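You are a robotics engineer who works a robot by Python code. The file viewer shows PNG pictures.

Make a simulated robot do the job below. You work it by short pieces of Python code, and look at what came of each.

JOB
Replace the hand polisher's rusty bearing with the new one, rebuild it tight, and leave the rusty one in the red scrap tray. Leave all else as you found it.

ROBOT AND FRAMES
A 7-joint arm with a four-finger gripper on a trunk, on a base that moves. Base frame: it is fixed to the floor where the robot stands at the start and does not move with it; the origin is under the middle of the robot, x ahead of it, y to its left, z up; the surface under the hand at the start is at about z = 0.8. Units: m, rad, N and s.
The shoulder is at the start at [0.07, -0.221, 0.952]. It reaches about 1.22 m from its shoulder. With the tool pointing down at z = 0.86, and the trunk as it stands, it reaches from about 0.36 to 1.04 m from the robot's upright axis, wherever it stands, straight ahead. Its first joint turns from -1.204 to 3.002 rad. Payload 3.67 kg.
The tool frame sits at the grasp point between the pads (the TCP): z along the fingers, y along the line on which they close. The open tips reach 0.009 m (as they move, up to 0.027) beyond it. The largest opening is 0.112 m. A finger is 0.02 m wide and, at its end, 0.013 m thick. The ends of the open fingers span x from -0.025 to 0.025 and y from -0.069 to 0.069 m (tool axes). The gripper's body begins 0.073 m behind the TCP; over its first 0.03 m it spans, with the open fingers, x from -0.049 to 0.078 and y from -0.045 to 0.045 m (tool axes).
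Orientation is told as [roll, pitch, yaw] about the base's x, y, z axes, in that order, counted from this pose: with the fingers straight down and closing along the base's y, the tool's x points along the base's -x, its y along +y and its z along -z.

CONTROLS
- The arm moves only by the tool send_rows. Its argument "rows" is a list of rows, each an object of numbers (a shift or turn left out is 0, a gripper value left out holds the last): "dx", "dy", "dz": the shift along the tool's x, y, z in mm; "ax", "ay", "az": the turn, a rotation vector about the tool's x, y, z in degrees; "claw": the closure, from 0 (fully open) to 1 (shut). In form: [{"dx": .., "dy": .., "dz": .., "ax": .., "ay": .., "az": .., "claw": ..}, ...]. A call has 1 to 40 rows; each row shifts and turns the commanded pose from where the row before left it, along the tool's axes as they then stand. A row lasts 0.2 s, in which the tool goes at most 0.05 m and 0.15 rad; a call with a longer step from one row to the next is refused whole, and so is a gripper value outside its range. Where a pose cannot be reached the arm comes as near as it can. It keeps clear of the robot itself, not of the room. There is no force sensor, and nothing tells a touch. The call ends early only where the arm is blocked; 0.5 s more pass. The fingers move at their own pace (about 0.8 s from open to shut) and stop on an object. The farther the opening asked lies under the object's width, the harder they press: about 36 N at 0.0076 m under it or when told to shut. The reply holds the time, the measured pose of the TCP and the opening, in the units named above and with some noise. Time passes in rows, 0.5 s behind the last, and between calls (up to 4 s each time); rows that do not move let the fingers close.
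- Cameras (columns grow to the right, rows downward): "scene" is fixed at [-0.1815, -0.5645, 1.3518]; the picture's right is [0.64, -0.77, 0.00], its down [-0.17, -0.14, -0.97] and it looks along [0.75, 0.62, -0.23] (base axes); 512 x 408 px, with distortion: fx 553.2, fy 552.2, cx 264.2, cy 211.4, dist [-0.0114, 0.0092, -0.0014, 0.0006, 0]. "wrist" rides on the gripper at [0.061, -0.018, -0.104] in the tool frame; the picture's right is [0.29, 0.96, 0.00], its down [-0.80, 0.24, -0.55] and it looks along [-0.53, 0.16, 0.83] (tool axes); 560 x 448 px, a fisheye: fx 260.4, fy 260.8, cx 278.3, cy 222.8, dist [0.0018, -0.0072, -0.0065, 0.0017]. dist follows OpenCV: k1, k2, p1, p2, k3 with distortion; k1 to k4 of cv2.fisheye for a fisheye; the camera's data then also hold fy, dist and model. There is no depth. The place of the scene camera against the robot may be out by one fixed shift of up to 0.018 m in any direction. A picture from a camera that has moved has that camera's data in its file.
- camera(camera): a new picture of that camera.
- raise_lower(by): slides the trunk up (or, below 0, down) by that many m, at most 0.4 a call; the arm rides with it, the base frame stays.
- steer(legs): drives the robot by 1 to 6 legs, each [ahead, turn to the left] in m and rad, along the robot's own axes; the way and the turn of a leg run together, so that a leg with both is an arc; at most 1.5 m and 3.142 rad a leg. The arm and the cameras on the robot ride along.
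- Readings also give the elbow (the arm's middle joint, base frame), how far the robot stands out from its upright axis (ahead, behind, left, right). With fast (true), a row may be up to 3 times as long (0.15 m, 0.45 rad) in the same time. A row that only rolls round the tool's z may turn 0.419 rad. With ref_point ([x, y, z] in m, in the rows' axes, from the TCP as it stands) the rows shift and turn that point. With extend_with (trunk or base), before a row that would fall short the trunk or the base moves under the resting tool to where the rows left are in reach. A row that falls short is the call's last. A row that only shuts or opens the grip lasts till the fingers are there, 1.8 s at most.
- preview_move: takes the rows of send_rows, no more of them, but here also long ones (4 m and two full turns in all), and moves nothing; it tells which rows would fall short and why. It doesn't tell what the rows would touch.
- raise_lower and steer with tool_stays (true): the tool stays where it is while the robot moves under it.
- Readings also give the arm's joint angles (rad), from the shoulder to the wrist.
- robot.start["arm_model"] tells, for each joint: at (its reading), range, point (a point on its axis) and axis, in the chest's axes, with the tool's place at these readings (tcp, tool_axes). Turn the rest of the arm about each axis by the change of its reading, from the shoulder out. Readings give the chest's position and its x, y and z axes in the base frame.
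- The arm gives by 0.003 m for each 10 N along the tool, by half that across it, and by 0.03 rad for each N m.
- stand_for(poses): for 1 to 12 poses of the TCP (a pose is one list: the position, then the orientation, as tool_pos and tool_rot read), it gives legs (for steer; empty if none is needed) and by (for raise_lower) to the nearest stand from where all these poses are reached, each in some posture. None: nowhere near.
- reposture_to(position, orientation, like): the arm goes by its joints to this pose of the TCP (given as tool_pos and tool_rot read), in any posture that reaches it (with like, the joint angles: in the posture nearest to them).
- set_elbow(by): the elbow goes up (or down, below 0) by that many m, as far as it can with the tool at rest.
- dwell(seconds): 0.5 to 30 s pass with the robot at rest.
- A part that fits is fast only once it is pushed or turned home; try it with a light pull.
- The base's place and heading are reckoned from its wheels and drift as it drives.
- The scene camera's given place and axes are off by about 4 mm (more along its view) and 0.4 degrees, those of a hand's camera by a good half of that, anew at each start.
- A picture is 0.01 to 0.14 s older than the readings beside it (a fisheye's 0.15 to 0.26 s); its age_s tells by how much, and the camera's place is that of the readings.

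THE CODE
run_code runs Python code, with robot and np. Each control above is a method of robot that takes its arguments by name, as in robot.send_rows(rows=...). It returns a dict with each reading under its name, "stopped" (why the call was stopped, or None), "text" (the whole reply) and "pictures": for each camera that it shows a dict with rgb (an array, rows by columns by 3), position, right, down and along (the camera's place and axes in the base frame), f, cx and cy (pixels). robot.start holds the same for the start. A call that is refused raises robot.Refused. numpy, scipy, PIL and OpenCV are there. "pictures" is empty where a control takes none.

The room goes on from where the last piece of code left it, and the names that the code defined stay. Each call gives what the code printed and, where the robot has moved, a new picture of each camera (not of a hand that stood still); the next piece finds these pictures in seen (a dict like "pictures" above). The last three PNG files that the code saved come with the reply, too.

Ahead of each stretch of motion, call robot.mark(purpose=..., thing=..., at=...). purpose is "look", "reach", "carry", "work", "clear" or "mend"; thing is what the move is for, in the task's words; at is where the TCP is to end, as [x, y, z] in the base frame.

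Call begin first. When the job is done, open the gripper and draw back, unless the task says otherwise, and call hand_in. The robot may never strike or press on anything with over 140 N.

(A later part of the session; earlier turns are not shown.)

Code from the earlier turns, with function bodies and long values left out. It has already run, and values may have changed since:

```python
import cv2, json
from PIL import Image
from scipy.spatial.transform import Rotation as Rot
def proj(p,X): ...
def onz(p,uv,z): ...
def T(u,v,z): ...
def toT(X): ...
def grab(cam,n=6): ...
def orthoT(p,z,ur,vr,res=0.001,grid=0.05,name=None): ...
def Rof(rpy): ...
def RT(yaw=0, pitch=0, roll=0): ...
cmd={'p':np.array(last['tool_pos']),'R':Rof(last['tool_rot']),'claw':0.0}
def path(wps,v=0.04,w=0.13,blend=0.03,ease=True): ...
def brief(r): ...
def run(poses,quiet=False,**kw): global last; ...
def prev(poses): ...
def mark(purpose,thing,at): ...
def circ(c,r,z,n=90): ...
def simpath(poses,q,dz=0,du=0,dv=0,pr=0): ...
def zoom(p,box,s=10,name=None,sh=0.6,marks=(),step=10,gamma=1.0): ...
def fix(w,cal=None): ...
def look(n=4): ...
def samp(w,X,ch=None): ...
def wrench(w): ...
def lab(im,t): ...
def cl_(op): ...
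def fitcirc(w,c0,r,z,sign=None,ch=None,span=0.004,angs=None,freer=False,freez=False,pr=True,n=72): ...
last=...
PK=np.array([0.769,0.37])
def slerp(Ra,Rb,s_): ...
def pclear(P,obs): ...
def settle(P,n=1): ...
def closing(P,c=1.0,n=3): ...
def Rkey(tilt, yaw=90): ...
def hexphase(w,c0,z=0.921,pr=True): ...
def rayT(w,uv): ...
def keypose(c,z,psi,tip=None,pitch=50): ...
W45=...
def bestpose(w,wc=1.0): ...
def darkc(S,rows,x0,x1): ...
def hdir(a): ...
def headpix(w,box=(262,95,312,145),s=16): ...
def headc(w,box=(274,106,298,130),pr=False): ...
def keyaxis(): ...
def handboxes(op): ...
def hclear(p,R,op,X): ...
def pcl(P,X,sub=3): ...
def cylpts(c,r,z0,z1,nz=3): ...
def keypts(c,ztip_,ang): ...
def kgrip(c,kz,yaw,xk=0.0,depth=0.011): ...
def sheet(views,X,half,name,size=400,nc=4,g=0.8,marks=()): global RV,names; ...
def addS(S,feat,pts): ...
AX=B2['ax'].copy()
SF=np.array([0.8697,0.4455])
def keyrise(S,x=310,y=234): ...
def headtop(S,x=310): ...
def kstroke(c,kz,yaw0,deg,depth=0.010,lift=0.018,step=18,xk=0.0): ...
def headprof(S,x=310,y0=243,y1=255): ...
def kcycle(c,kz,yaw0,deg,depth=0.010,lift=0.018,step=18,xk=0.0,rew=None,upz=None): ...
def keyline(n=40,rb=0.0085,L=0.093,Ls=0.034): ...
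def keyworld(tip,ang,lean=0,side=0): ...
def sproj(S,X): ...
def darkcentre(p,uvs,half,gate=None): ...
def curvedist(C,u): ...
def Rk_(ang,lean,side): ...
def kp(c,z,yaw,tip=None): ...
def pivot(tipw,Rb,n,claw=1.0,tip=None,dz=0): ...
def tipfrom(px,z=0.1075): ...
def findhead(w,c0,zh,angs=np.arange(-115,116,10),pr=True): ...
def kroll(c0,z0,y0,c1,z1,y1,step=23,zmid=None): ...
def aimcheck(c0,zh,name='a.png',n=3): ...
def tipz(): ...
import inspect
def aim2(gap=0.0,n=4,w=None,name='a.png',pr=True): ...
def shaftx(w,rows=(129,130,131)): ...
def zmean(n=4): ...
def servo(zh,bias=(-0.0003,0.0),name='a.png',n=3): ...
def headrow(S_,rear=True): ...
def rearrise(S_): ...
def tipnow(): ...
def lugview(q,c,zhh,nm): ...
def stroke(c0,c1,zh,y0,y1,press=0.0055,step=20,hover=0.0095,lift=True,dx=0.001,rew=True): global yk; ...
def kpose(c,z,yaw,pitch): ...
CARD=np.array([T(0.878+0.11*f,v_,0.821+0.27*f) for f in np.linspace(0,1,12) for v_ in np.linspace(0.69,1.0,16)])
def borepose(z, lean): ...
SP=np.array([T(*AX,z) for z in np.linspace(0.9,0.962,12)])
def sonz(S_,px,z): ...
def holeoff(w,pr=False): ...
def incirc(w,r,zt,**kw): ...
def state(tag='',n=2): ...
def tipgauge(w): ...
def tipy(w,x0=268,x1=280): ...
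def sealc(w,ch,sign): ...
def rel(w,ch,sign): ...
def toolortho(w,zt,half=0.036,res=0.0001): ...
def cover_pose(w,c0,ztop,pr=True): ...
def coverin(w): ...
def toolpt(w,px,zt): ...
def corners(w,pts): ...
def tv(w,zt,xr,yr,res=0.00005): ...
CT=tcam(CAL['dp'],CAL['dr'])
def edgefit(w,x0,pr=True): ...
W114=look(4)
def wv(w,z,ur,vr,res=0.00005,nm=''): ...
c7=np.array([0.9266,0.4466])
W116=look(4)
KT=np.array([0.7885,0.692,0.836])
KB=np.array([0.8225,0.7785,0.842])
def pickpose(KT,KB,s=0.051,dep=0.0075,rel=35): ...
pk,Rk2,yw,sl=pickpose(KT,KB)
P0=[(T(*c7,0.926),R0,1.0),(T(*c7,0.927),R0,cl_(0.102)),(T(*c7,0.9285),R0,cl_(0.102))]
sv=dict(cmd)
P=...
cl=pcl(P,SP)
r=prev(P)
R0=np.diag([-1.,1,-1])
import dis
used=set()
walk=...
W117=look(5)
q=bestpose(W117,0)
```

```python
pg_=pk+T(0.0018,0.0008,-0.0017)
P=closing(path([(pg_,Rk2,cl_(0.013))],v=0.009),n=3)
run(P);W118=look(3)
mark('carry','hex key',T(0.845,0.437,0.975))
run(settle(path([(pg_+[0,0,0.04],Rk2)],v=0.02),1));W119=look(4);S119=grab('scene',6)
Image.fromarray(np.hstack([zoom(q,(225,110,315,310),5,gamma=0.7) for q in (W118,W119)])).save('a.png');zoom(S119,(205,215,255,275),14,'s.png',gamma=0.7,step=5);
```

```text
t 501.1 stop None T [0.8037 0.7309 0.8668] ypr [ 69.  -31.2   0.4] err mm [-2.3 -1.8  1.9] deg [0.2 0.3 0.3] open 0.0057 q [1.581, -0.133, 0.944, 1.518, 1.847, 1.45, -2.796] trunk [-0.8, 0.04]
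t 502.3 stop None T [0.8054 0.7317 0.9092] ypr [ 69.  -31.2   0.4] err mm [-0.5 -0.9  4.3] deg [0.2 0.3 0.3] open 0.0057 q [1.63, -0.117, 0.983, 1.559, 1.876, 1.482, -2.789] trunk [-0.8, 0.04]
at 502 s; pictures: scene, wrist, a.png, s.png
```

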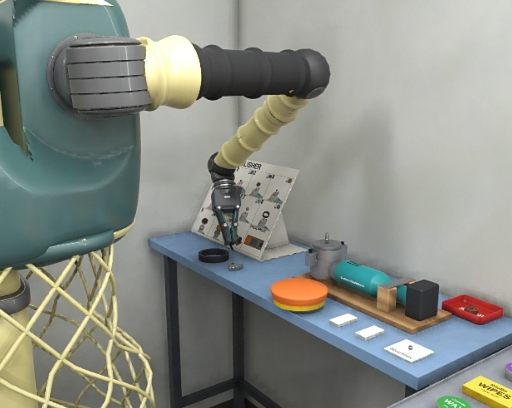

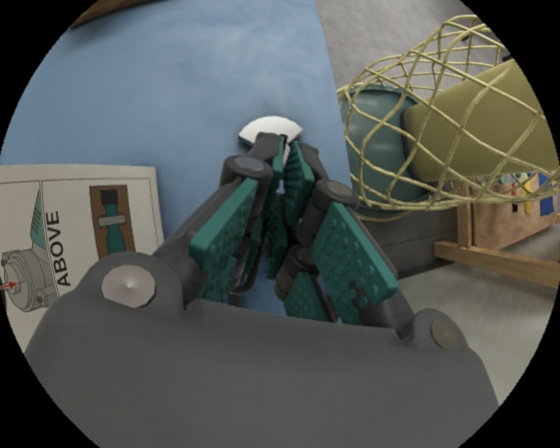

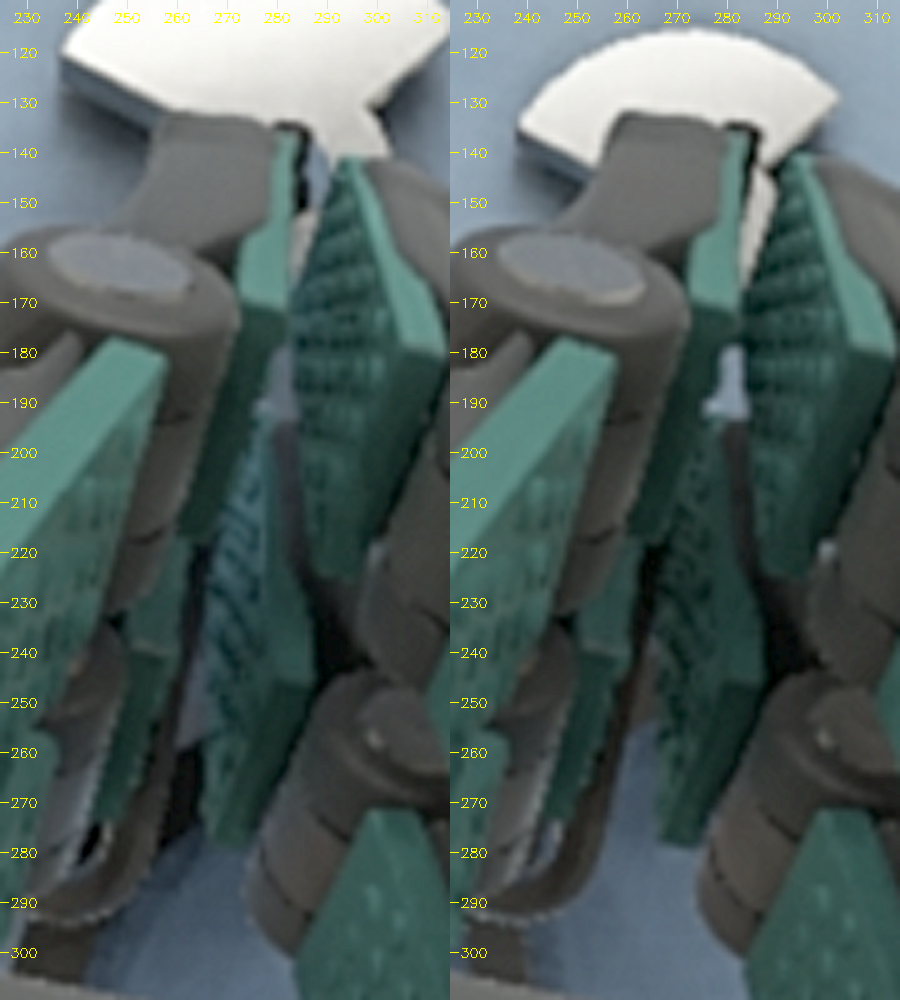

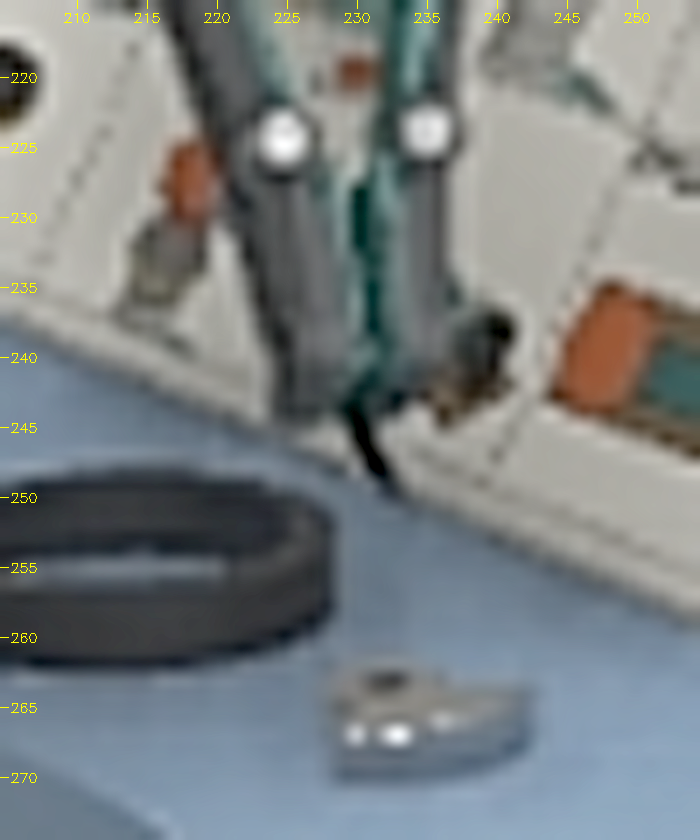

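```python
q=W118;X=onz(q,(282.8,134.5),0.836);TIP=q['tR'].T@(X-q['tp']);print(TIP,toT(X))
def keytool(tip,rel,side=0,spin=0,sgn=-1):
    a=np.radians(rel);d=np.array([np.cos(a),np.sin(np.radians(side)),np.sin(a)]);d/=np.linalg.norm(d)
    s_=np.array([0,sgn,0.]);s_-=d*(s_@d);s_=Rot.from_rotvec(d*np.radians(spin)).as_matrix()@s_
    K=keyline();return tip+K[:,:1]*s_-K[:,2:]*d
ims=[]
for rel in (33,35,37):
    ims.append(zoom(W119,(205,120,305,310),4,gamma=0.6,marks=proj(CT,keytool(TIP,rel))[::3]))
Image.fromarray(np.hstack(ims)).save('a.png')
Kw=W119['tp']+keytool(TIP,35)@W119['tR'].T
zoom(S119,(215,225,250,260),22,'s.png',gamma=0.7,step=5,marks=sproj(S119,Kw)[::4]);
```

```text
[ 0.0199 -0.0006  0.0497] [0.7907 0.6906 0.836 ]
at 502 s; pictures: a.png, s.png
```

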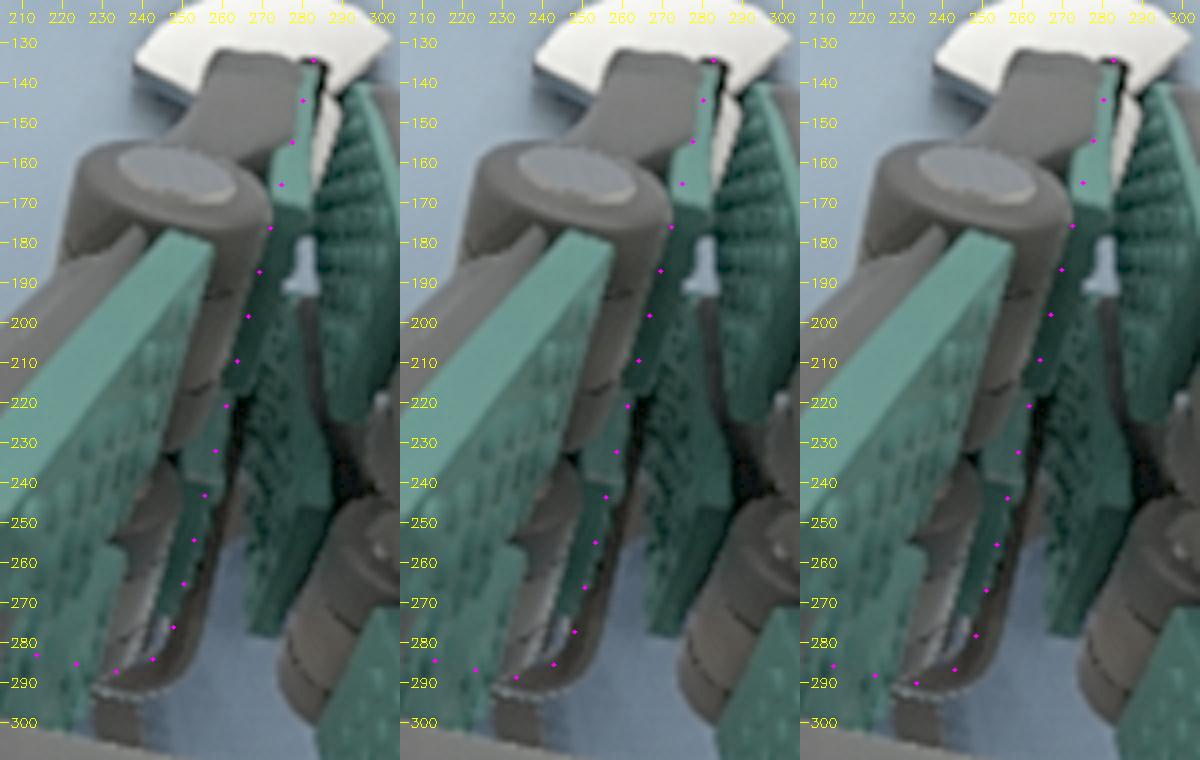

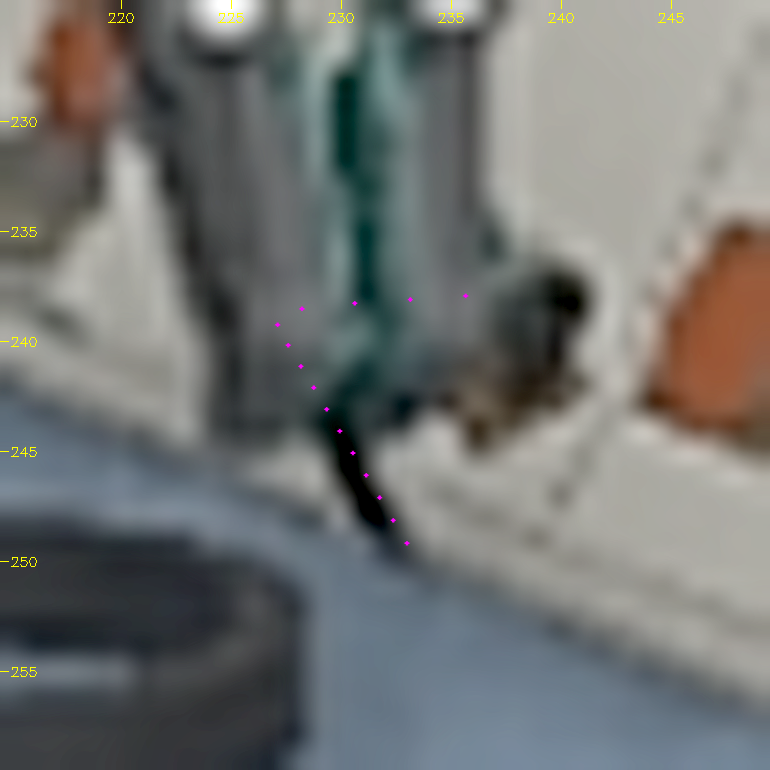

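```python
TIP=np.array([0.0199,-0.0003,0.0497])
def hexang(w,c0,z):
    b=fitcirc(w,c0,0.0031,z,span=0.0012,sign=1,freer=True,pr=False);a=np.radians(np.arange(0,360,5));s_=np.linspace(0.0018,0.004,45);rr=[]
    for t_ in a:
        v=samp(w,np.array([T(b['c'][0]+r*np.cos(t_),b['c'][1]+r*np.sin(t_),z) for r in s_])).mean(1);d=np.gradient(v);d=np.clip(d,0,None)**3;rr.append((s_*d).sum()/(d.sum()+1e-9))
    h=(np.array(rr)*np.exp(6j*a)).mean();return b['c'].round(4),round(np.degrees(np.angle(h))/6,1),round(abs(h)*2000,2)
q=fix(W116['raw']);hc=toT(onz(q,(316.7,75.7),0.9249))[:2];print(hexang(q,hc,0.9249));q4=fix(W114['raw']);print(hexang(q4,toT(onz(q4,(316.7,77),0.9325))[:2],0.9325))
Image.fromarray(wv(q,0.9249,(hc[0]-0.007,hc[0]+0.007),(hc[1]-0.007,hc[1]+0.007),res=0.000025)).save('a.png')
psi=30;ZF=0.9249
pa,Ra=keypose(SF,ZF+0.05,psi,pitch=55);pb,Rb=keypose(SF,ZF+0.008,psi,pitch=55)
P=path([(T(0.80,0.64,0.985),slerp(Rk2,Ra,0.35)),(pa,Ra),(pb,Rb,None,0.015)],v=0.04,blend=0.02)
print(pclear(P,[(AX,0.067,0.93),(AX,0.01,0.96),(PK,0.07,0.866)]));print([toT(p+R@TIP).round(3).tolist() for p,R,c_ in P][::2]);r=prev(P);Q,e=simpath(P,np.array(last['joint angles']),pr=4)
```

```text
(array([0.8688, 0.445 ]), np.float64(-3.1), np.float64(0.05))
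(array([0.8708, 0.4455]), np.float64(11.5), np.float64(0.1))
[0.197, 0.185, 0.171, 0.158, 0.144, 0.126, 0.107, 0.09, 0.074, 0.061, 0.054, 0.051, 0.053, 0.047, 0.035, 0.021, 0.015]
[[0.79, 0.684, 0.879], [0.791, 0.652, 0.906], [0.794, 0.619, 0.933], [0.809, 0.581, 0.941], [0.827, 0.541, 0.948], [0.846, 0.5, 0.958], [0.864, 0.458, 0.971], [0.87, 0.445, 0.954], [0.87, 0.445, 0.933]]
every row is in reach
0 [ 1.65 -0.08  0.99  1.62  1.84  1.43 -2.73] 0.0 elb [0.84 0.42 1.38] wr [0.84 0.82 1.11]
4 [ 1.81  0.24  1.    2.07  1.48  1.13 -2.31] 0.0 elb [0.83 0.26 1.46] wr [0.78 0.66 1.2 ]
8 [ 1.77  0.62  0.97  2.33  0.84  1.01 -1.95] 0.0 elb [0.76 0.07 1.42] wr [0.74 0.5  1.2 ]
12 [ 1.56  1.04  1.03  2.43  0.16  0.88 -1.71] 0.0 elb [ 0.62 -0.08  1.33] wr [0.69 0.36 1.16]
16 [ 1.43  1.07  1.05  2.39 -0.04  0.83 -1.61] 0.0 elb [ 0.6  -0.09  1.3 ] wr [0.69 0.34 1.1 ]
at 502 s; pictures: scene, wrist, a.png
```

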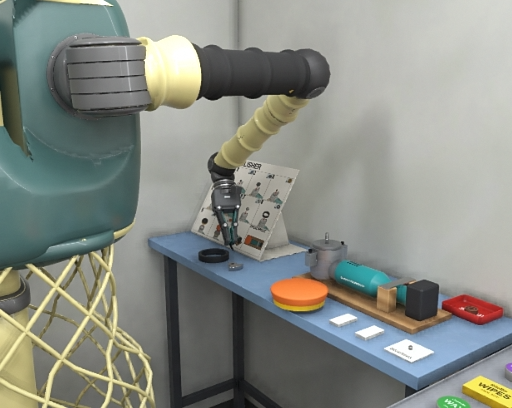

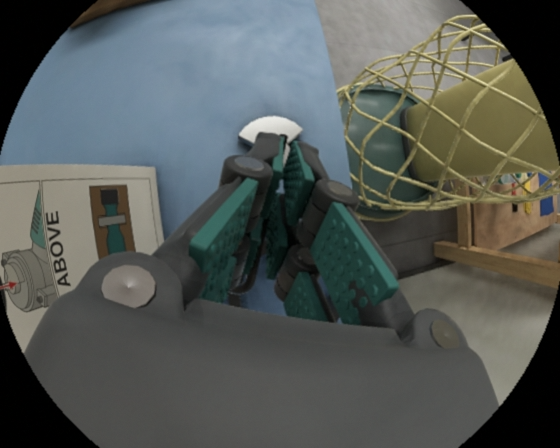

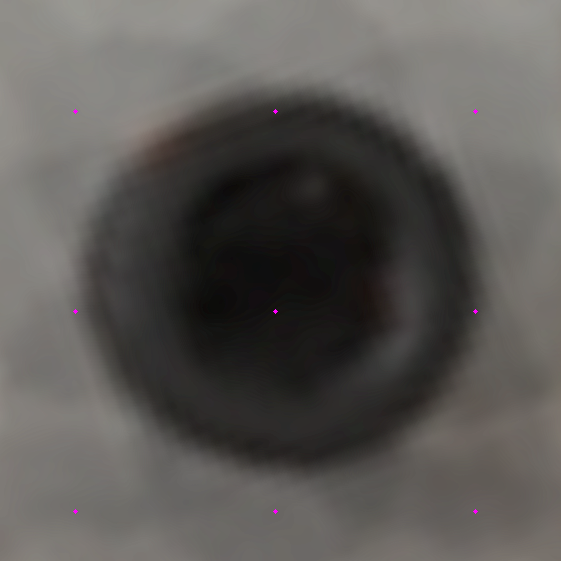

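```python
psi=32
pa,Ra=keypose(SF,ZF+0.05,psi,pitch=55);pb,Rb=keypose(SF,ZF+0.007,psi,pitch=55)
P=path([(T(0.80,0.64,0.985),slerp(Rk2,Ra,0.35)),(pa,Ra),(pb,Rb,None,0.015)],v=0.04,blend=0.02)
mark('carry','hex key',pb)
run(settle(P,2));W120=look(5);S120=grab('scene',8);q=bestpose(W120,0);t=toT(q['tp']+q['tR']@TIP);print(t)
zoom(W120,(250,95,315,160),14,'a.png',gamma=0.6,marks=list(proj(q,circ((0.8697,0.4455),0.0049,ZF,16)))+[proj(q,T(*t))])
zoom(S120,(296,222,326,262),22,'s.png',gamma=0.7,step=5,marks=[sproj(S120,T(*t)),sproj(S120,T(*SF,ZF))]);
```

```text
t 506.2 stop None T [0.8433 0.429  0.9783] ypr [32.1 54.8 -0. ] err mm [-1.4 -1.3  1.6] deg [-0.1  0.2  0.1] open 0.0057 q [1.492, 1.07, 0.991, 2.379, -0.044, 0.778, -1.606] trunk [-0.8, 0.04]
[0.8693 0.4439 0.933 ]
at 506 s; pictures: scene, wrist, a.png, s.png
```

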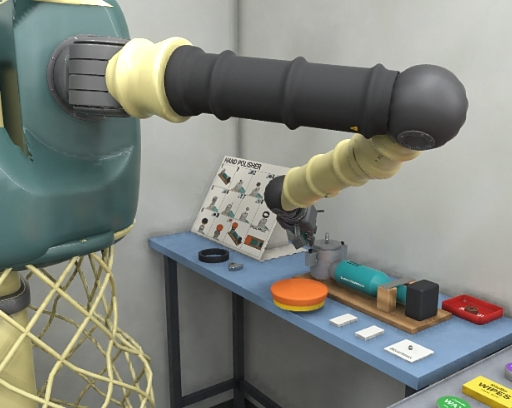

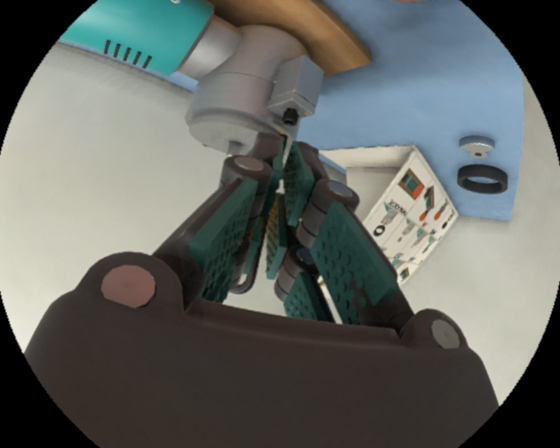

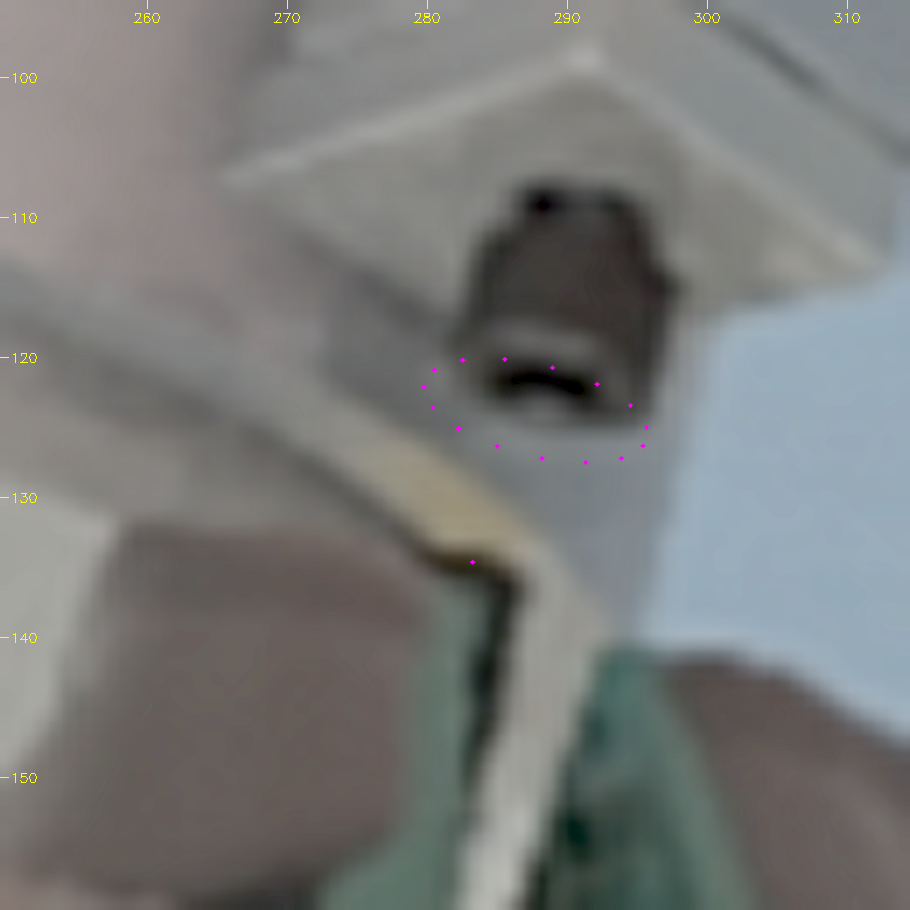

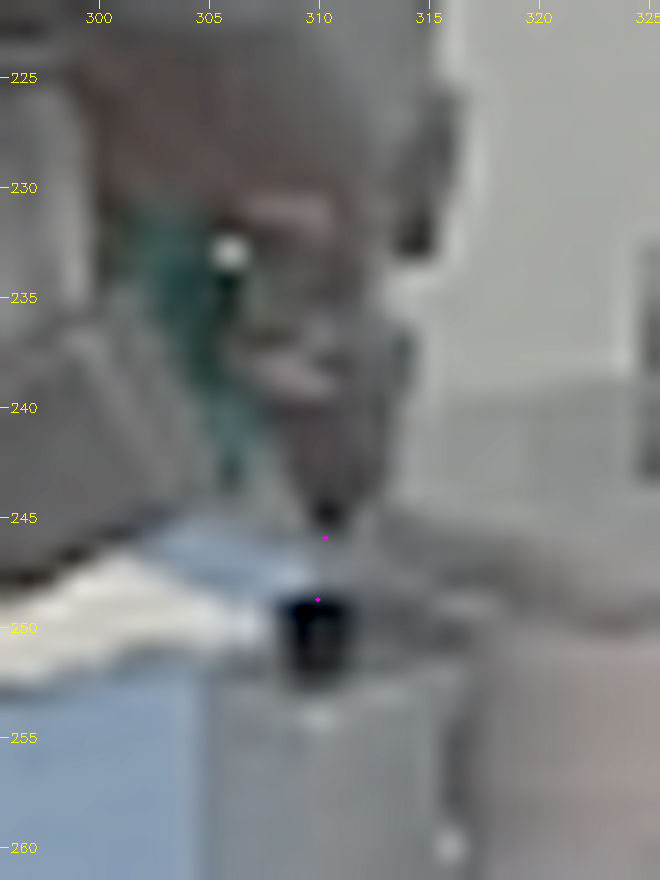

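```python
kd=np.array([np.cos(np.radians(35)),0,np.sin(np.radians(35))])
TIP=np.array([0.0199,-0.0004,0.0497])-0.0015*kd;print(proj(CT,TIP))
def lugpose(w,pr=True):
    """shift of the camera that fits the cover's, lug's and boss's edges; returns the corrected view"""
    g=cv2.GaussianBlur(w['rgb'].astype(np.float32).mean(2),(0,0),0.7);a0=np.array([0.9267,0.4455]);Q=[];Tn=[]
    def seg(a,b,n):
        for f in np.linspace(0.12,0.88,n): Q.append(T(*(np.array(a)*(1-f)+np.array(b)*f)));Tn.append(T(*(np.array(b)-a)))
    seg((0.8598,0.4355,0.915),(0.8598,0.4555,0.915),6);seg((0.8598,0.4355,0.915),(0.882,0.4355,0.915),6);seg((0.8598,0.4555,0.915),(0.8598,0.4555,0.879),8)
    seg((0.8598,0.4355,0.879),(0.8598,0.4555,0.879),6);seg((0.8598,0.4355,0.915),(0.8598,0.4355,0.879),8)
    for a in np.radians(np.r_[-90:10:6]): Q.append(T(a0[0]+0.039*np.cos(a),a0[1]+0.039*np.sin(a),0.928));Tn.append(T(-np.sin(a),np.cos(a),0))
    return np.array(Q)
Q=lugpose(W120)
zoom(W120,(180,15,340,165),6,'a.png',gamma=0.8,marks=list(proj(q,Q))+[proj(q,T(*AX,0.959))]);
zoom(W45,(180,15,340,165),6,'b.png',gamma=0.8,marks=list(proj(fix(W45),Q)));
```

```text
[282.4799 136.8586]
at 506 s; pictures: a.png, b.png
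```

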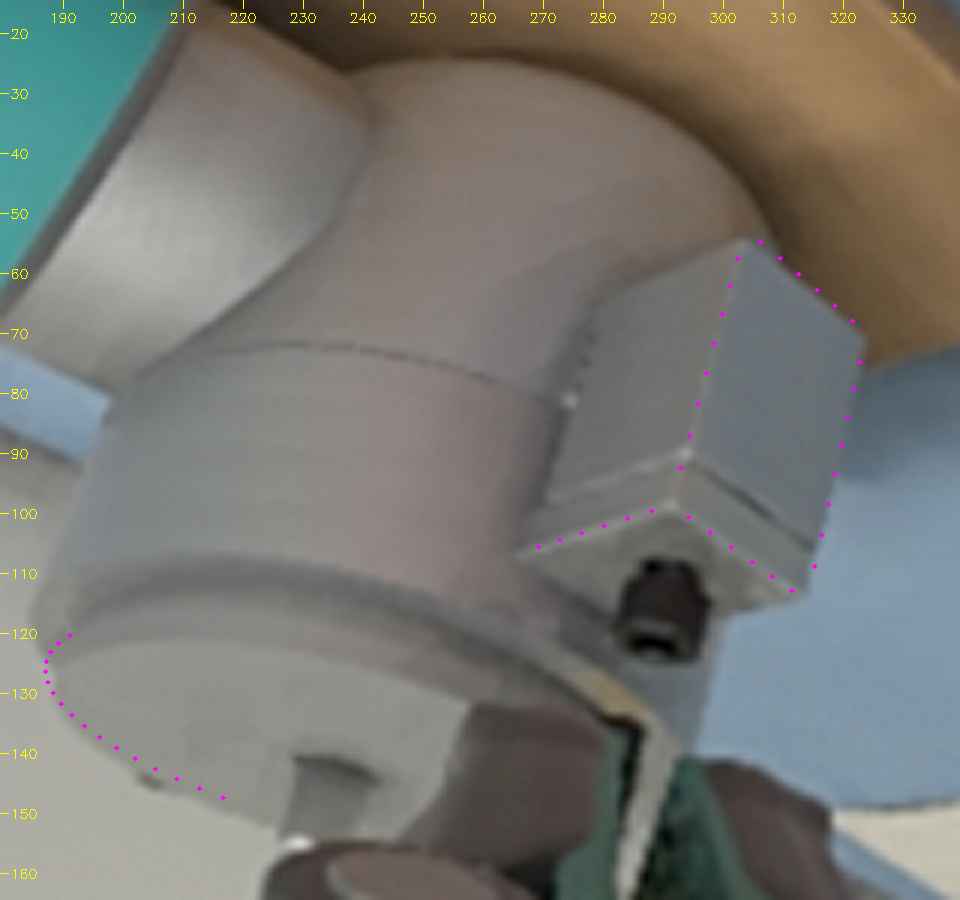

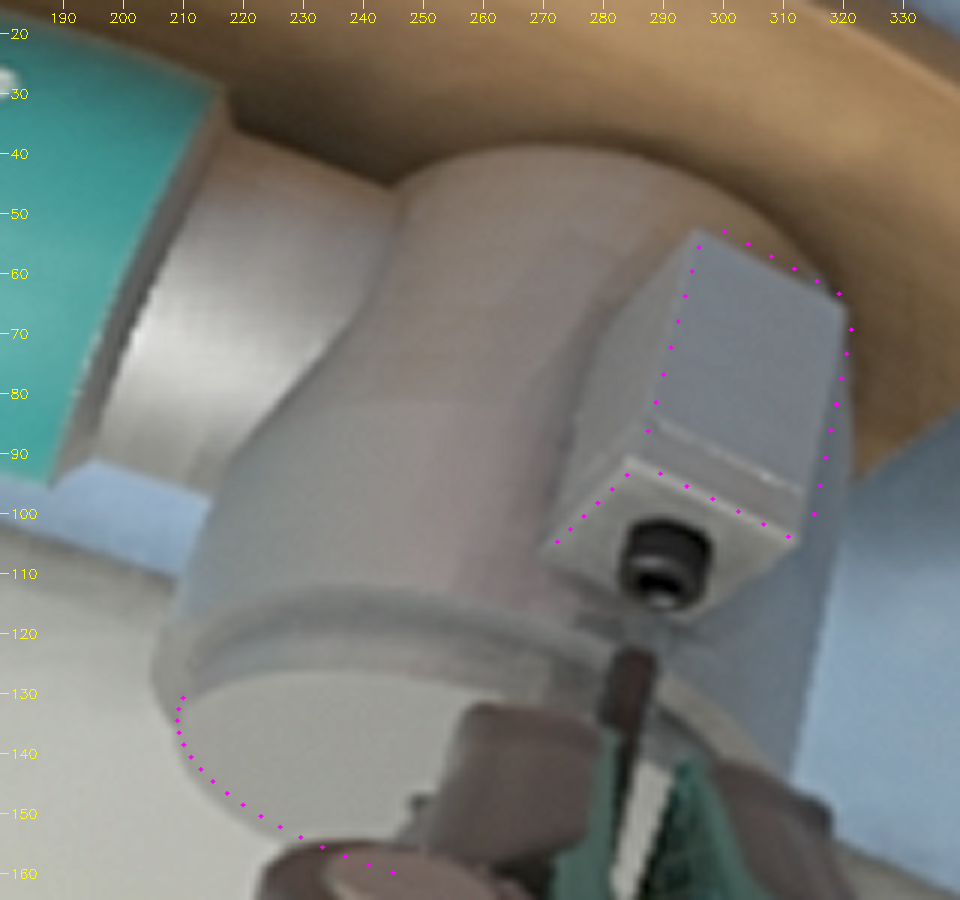

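```python
def headtop(w,px0):
    """refine the pixel of the socket's dark mouth"""
    g=w['rgb'].astype(float).mean(2);x,y=int(round(px0[0])),int(round(px0[1]));s=g[y-2:y+3,x-5:x+6];wt=np.clip(np.percentile(s,55)-s,0,None)**2
    return np.array([(wt.sum(0)*np.arange(x-5,x+6)).sum()/wt.sum(),(wt.sum(1)*np.arange(y-2,y+3)).sum()/wt.sum()])
print(headtop(W120,(288.5,121.7)))
t=toT(q['tp']+q['tR']@TIP);H=toT(onz(q,(288.8,121.3),0.9240));print(t,H)
d=H[:2]-t[:2];lat=d@hdir(psi+90);print('lat',lat,'depth',d@hdir(psi))
tgt=np.array([0.869,0.4456]);dd=hdir(psi+90)*lat+hdir(psi)*((tgt-t[:2])@hdir(psi));print(dd)
pn=cmd['p']+T(*dd,0.9255-t[2])
run(settle(path([(pn,cmd['R'])],v=0.004),2));W121=look(5);S121=grab('scene',8);q=bestpose(W121,0);t=toT(q['tp']+q['tR']@TIP);print(t)
Image.fromarray(np.hstack([zoom(w,(265,110,305,150),15,gamma=0.6,step=5,marks=[proj(CT,TIP)]) for w in (W120,W121)])).save('a.png')
zoom(S121,(300,236,320,258),30,'s.png',gamma=0.7,step=5);
```

```text
[288.5697 121.7996]
[0.8693 0.4438 0.9345] [0.8679 0.4444 0.924 ]
lat 0.0012417180132083536 depth -0.0008864254907170496
[-0.0001  0.0014]
t 507.5 stop None T [0.8445 0.4306 0.9702] ypr [32.1 54.8 -0. ] err mm [-0.1 -1.   2.5] deg [-0.1  0.2  0.1] open 0.0057 q [1.456, 1.065, 1.012, 2.367, -0.059, 0.782, -1.607] trunk [-0.8, 0.04]
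[0.8694 0.4454 0.9272]
at 508 s; pictures: scene, wrist, a.png, s.png
```

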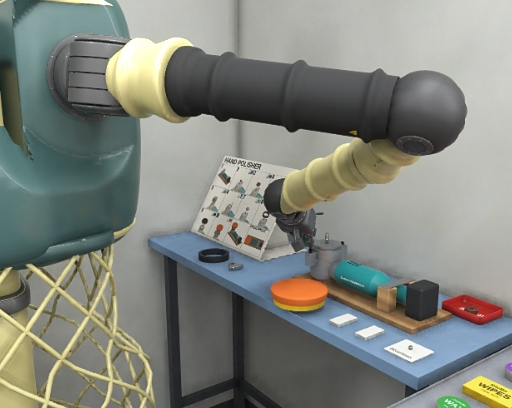

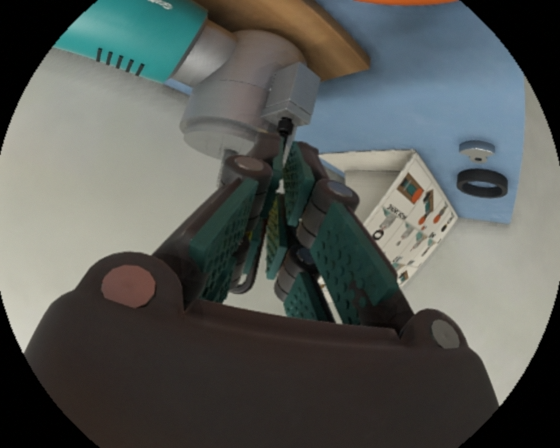

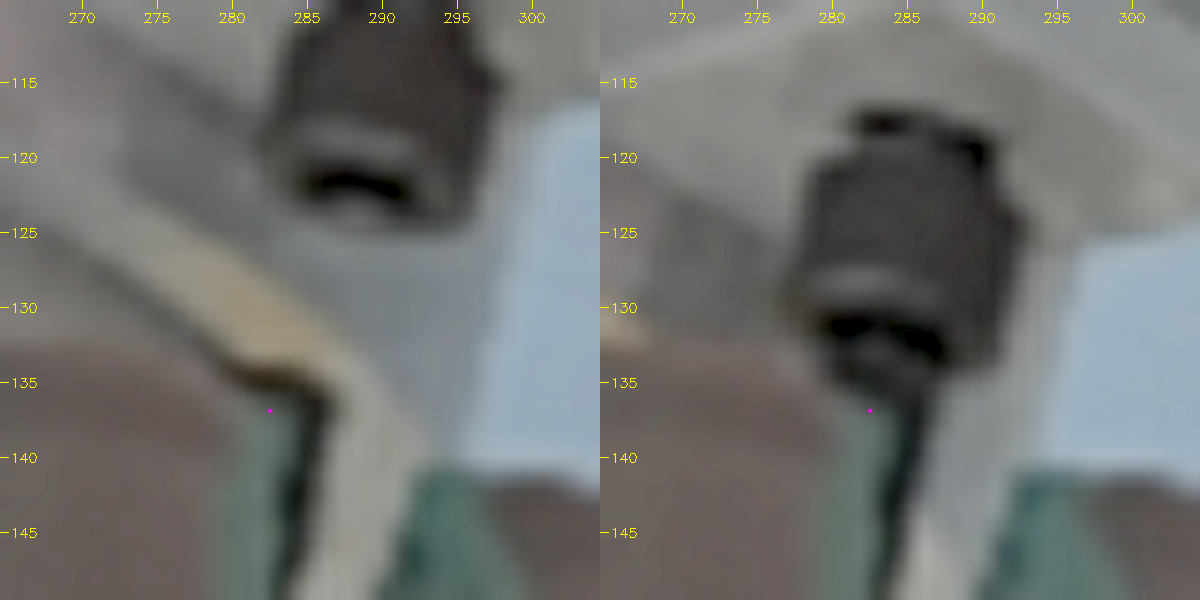

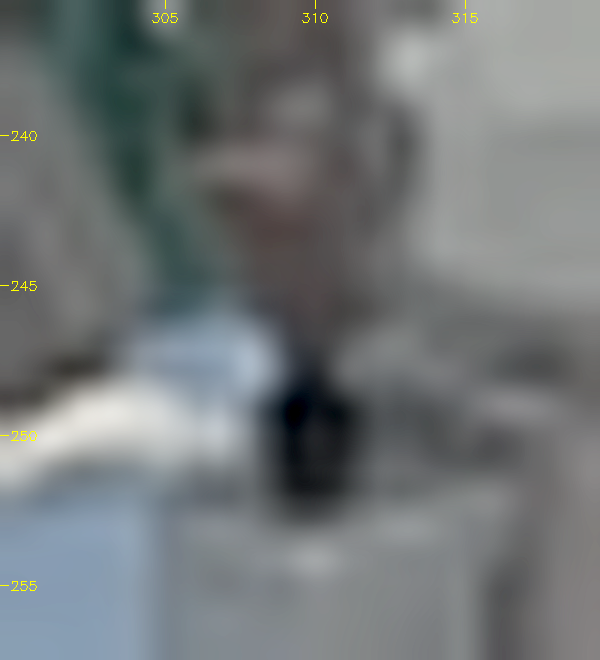

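```python
def edgey(w,x0=282,x1=287,y0=105):
    g=w['rgb'].astype(float).mean(2)[y0:y0+35,x0:x1].mean(1);lo=g.min();hi=np.median(g[:6]);h=(hi+lo)/2;i=np.argmax(g<h);return round(y0+i-1+(g[i-1]-h)/(g[i-1]-g[i]),2)
print(edgey(W121));mark('work','hex key: put it in the front screw',cmd['p']-[0,0,0.007]);Ws=[W121]
for dz in (0.0045,0.003,0.002):
    run(settle(path([(cmd['p']-[0,0,dz],cmd['R'])],v=0.0025),1),quiet=True);w=look(3);Ws.append(w);wrench(w);print(edgey(w),toT(w['tp']+w['tR']@TIP),toT(np.array(last['tool_pos'])+Rof(last['tool_rot'])@TIP),toT(cmd['p']+cmd['R']@TIP))
    if len(Ws)>2 and edgey(w)-edgey(Ws[-2])<1.0: break
Image.fromarray(np.hstack([zoom(w,(268,112,300,152),10,gamma=0.6,step=5,marks=[proj(CT,TIP)]) for w in Ws])).save('a.png')
```

```text
116.49
tool-axes defl mm [-4.89 -1.06 -4.27] [-3.83 -0.95 -2.87] deg [-0.06 -0.47 -0.25] [-0.11 -0.52 -0.2 ]
118.55 [0.87   0.4457 0.9266] [0.8704 0.4462 0.925 ] [0.8697 0.4468 0.9199]
tool-axes defl mm [-6.15 -1.2  -6.13] [-5.49 -0.8  -5.38] deg [-0.02 -1.05 -0.32] [-0.22 -1.04 -0.23]
118.72 [0.8698 0.4454 0.926 ] [0.8696 0.446  0.925 ] [0.8697 0.4468 0.9169]
at 509 s; pictures: scene, wrist, a.png
```

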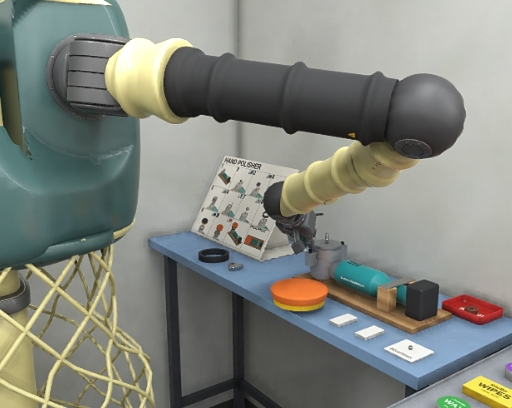

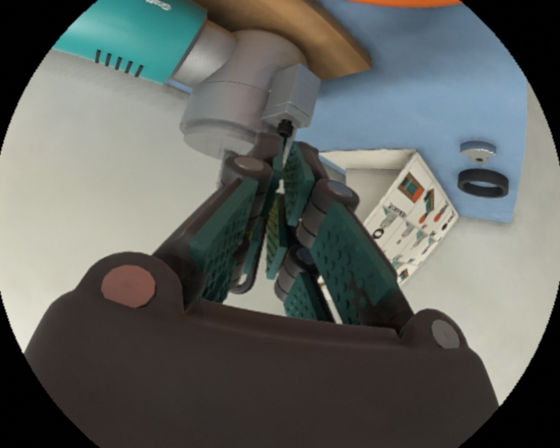

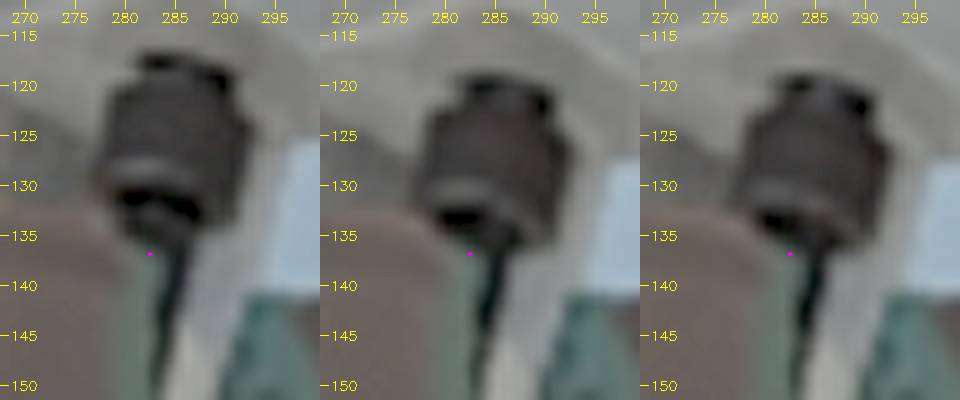

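```python
pz=cmd['p']+[0,0,0.0075];pn=pz-T(*hdir(psi)*0.0027,0)
run([(cmd['p']+[0,0,0.004],cmd['R'],1.0),(pz,cmd['R'],1.0),(pn,cmd['R'],1.0),(pn,cmd['R'],1.0)],quiet=True);w=look(3);Ws=[w];print(edgey(w),toT(w['tp']+w['tR']@TIP),toT(np.array(last['tool_pos'])+Rof(last['tool_rot'])@TIP),toT(cmd['p']+cmd['R']@TIP))
for dz in (0.0035,0.0025):
    run(settle(path([(cmd['p']-[0,0,dz],cmd['R'])],v=0.002),1),quiet=True);w=look(3);Ws.append(w);wrench(w);print(edgey(w),toT(w['tp']+w['tR']@TIP),toT(np.array(last['tool_pos'])+Rof(last['tool_rot'])@TIP),toT(cmd['p']+cmd['R']@TIP))
Image.fromarray(np.hstack([zoom(w,(268,112,300,152),12,gamma=0.6,step=5,marks=[proj(CT,TIP)]) for w in Ws])).save('a.png')
```

```text
118.38 [0.868  0.4441 0.9267] [0.867  0.4456 0.9277] [0.8674 0.4454 0.9244]
tool-axes defl mm [-4.16 -1.87 -2.87] [-3.43 -1.84 -3.09] deg [-0.21 -0.06 -0.16] [-0.32 -0.06 -0.1 ]
120.94 [0.8684 0.444  0.926 ] [0.8678 0.4438 0.9255] [0.8674 0.4454 0.9209]
tool-axes defl mm [-5.26 -1.8  -4.21] [-5.1  -2.1  -4.88] deg [-0.05 -0.36 -0.22] [-0.24 -0.41 -0.17]
121.47 [0.8682 0.4438 0.9253] [0.8678 0.4433 0.9256] [0.8674 0.4454 0.9184]
at 512 s; pictures: scene, wrist, a.png
```

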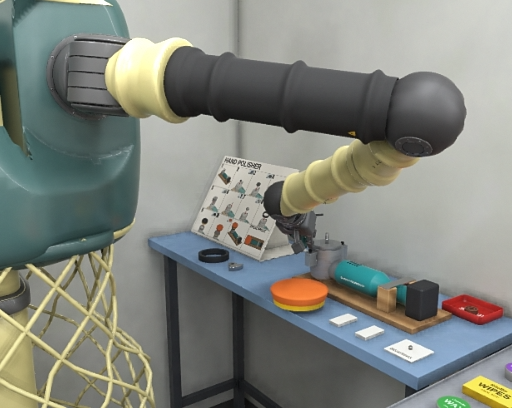

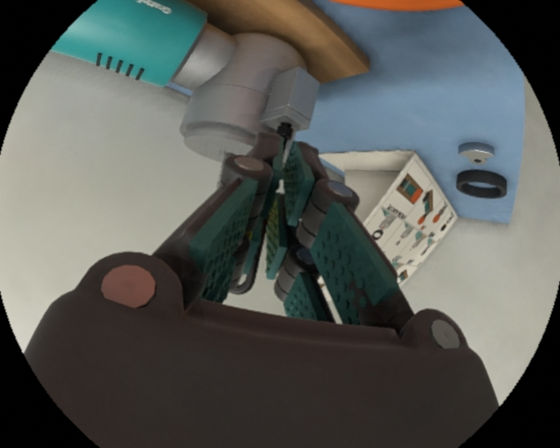

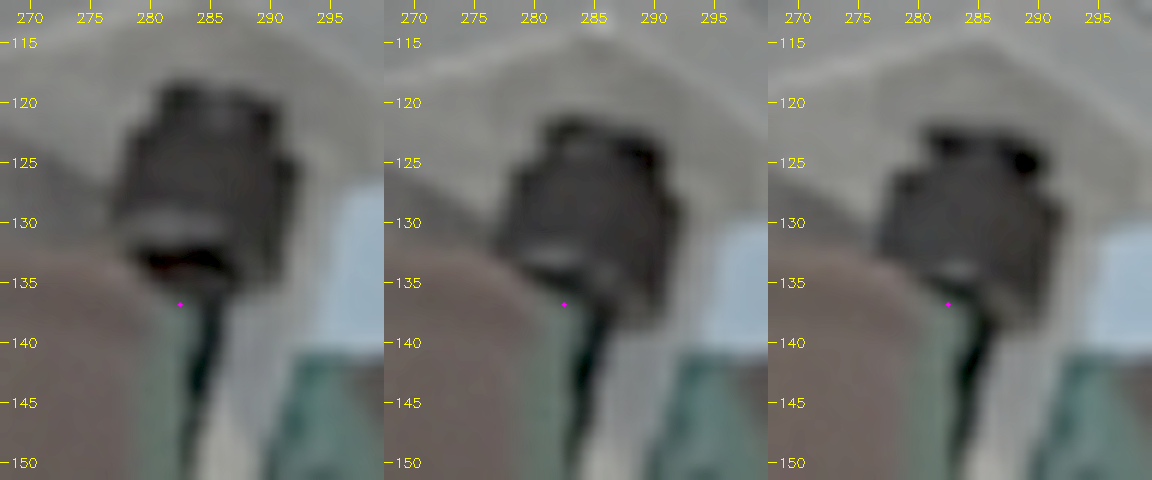

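```python
print([edgey(globals()[n],283,291,98) for n in ('W45','W46','W47','W48','W49','W50')])
Image.fromarray(np.hstack([lab(zoom(globals()[n],(270,102,302,142),9,gamma=0.55,step=5),n) for n in ('W46','W47','W48','W49','W50')])).save('a.png')
W122=look(8);zoom(W122,(266,112,302,148),24,'b.png',gamma=0.55,step=5,sh=0.4);
```

```text
[np.float64(101.88), np.float64(111.11), np.float64(113.32), np.float64(117.25), np.float64(118.18), np.float64(117.03)]
at 512 s; pictures: a.png, b.png
```

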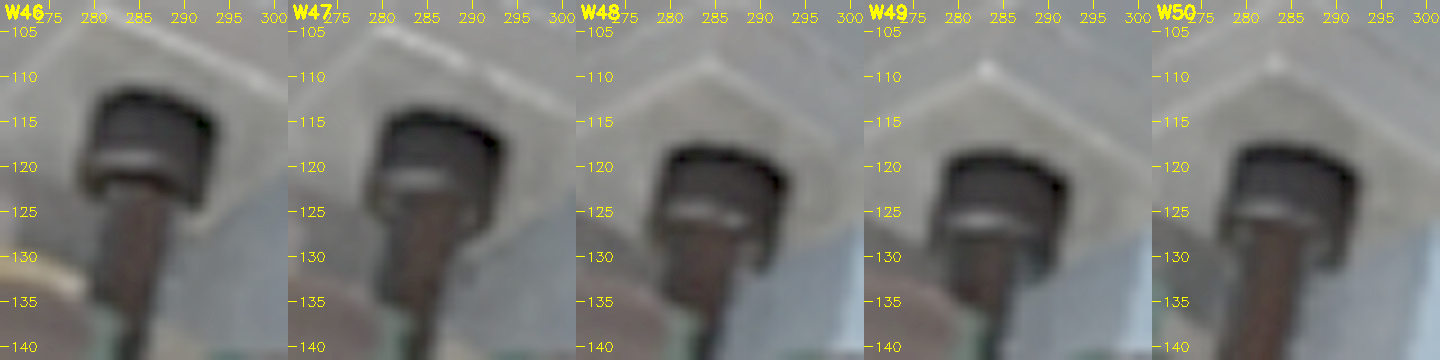

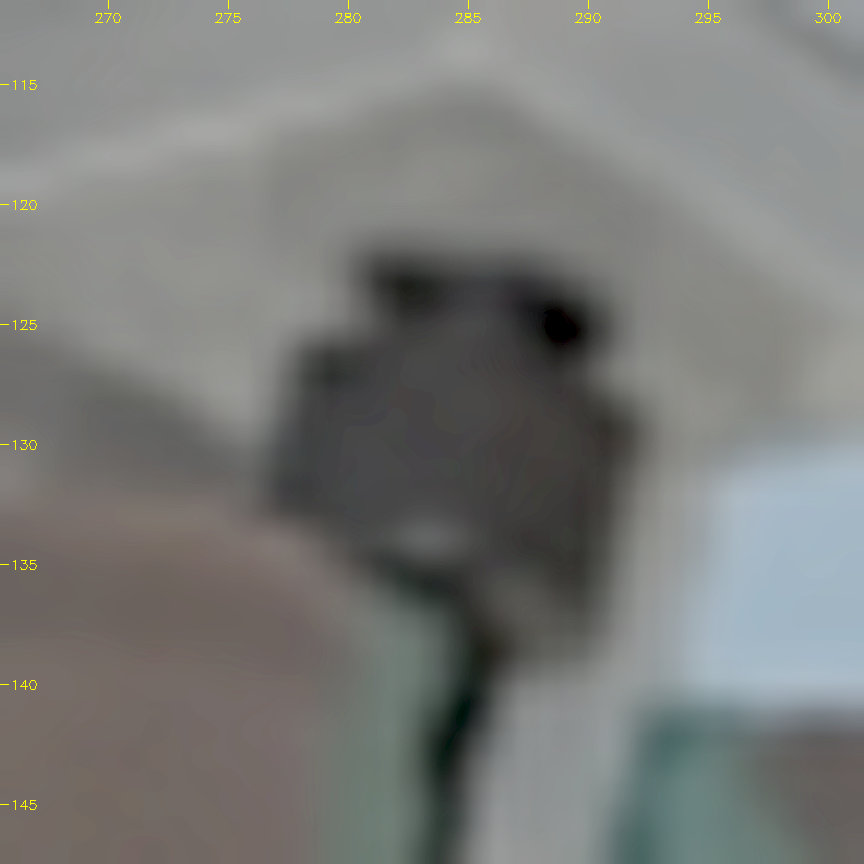

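```python
kc=toT(cmd['p']+cmd['R']@TIP)[:2]+hdir(psi+90)*0.0006;kzc=0.9203
def sidego(c_,z,ps,n):
    t0=toT(cmd['p']+cmd['R']@TIP);return [keypose(t0[:2]+(c_-t0[:2])*f,t0[2]+(z-t0[2])*f,psi+(ps-psi)*f,pitch=55)+(1.0,) for f in np.linspace(0,1,n+1)[1:]]
run(sidego(kc,kzc,psi,1),quiet=True);Ws=[];y0=edgey(W122)
for ps in (24,16,8):
    run(settle(sidego(kc,kzc,ps,3),1),quiet=True);psi=ps;w=look(3);Ws.append(w);y=edgey(w);print(ps,y,toT(w['tp']+w['tR']@TIP),toT(np.array(last['tool_pos'])+Rof(last['tool_rot'])@TIP),last['opening'])
    if y>y0+1.5: break
Image.fromarray(np.hstack([zoom(w,(268,112,300,152),12,gamma=0.6,step=5,marks=[proj(CT,TIP)]) for w in Ws])).save('a.png')
```

```text
24 121.78 [0.868  0.4455 0.9251] [0.867  0.4454 0.9243] 0.0057
16 121.93 [0.8669 0.4456 0.9256] [0.8663 0.446  0.9246] 0.0057
8 122.81 [0.8675 0.4453 0.9233] [0.8658 0.4443 0.9247] 0.0057
at 515 s; pictures: scene, wrist, a.png
```

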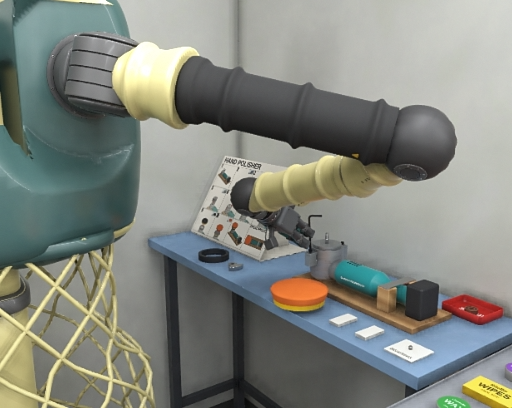

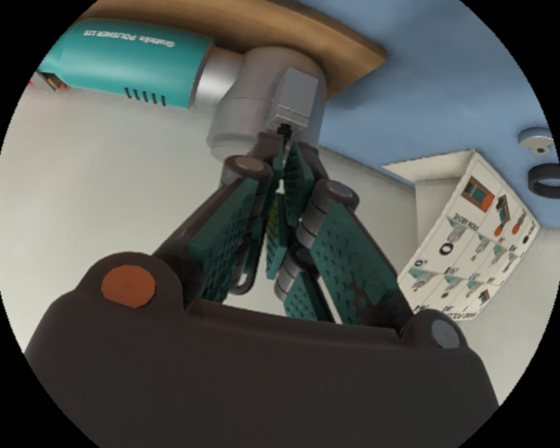

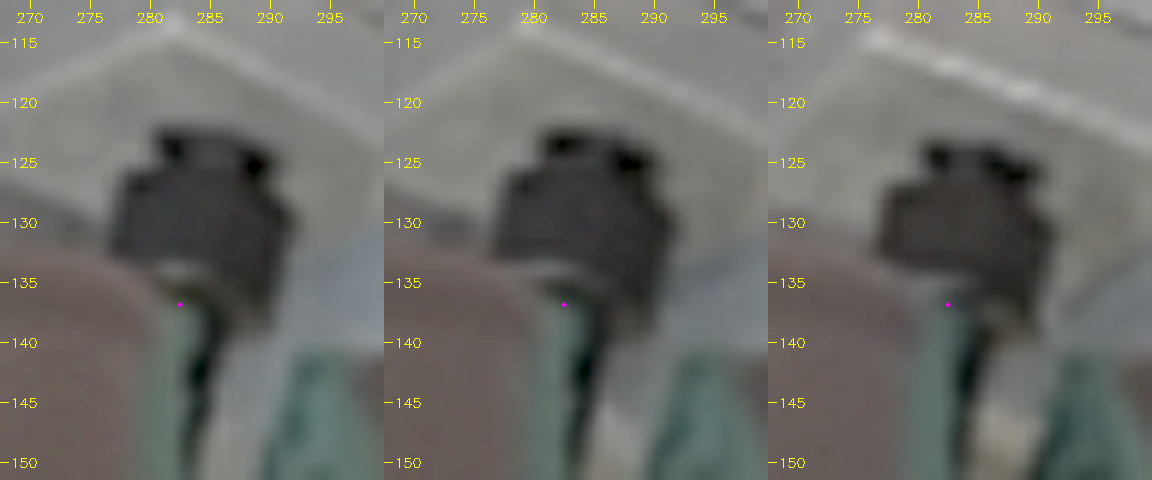

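```python
kzc=0.9165
run(settle(sidego(kc,kzc,psi,2),1));w=look(4);print(edgey(w),toT(w['tp']+w['tR']@TIP),toT(np.array(last['tool_pos'])+Rof(last['tool_rot'])@TIP));wrench(w);S123=grab('scene',8)
Image.fromarray(np.hstack([zoom(q_,(268,112,300,152),14,gamma=0.6,step=5,marks=[proj(CT,TIP)]) for q_ in (Ws[-1],w)])).save('a.png');W123=w
zoom(S123,(296,208,330,258),18,'s.png',gamma=0.7,step=5,marks=[sproj(S123,T(*SF,z+0.093)) for z in(0.921,0.9245)]);
```

```text
t 515.7 stop None T [0.8373 0.4419 0.9646] ypr [ 8.2 55.1  0.1] err mm [-0.7 -0.3  4.8] deg [ 0.1 -0.1  0.3] open 0.0057 q [1.319, 0.897, 1.112, 2.405, -0.038, 1.344, -1.367] trunk [-0.8, 0.04]
126.23 [0.8673 0.4437 0.9221] [0.8664 0.4458 0.9213]
tool-axes defl mm [-4.53 -2.2  -3.32] [-3.5  -0.22 -3.35] deg [-0.14 -0.07 -0.34] [-0.3  -0.06 -0.13]
at 516 s; pictures: scene, wrist, a.png, s.png
```

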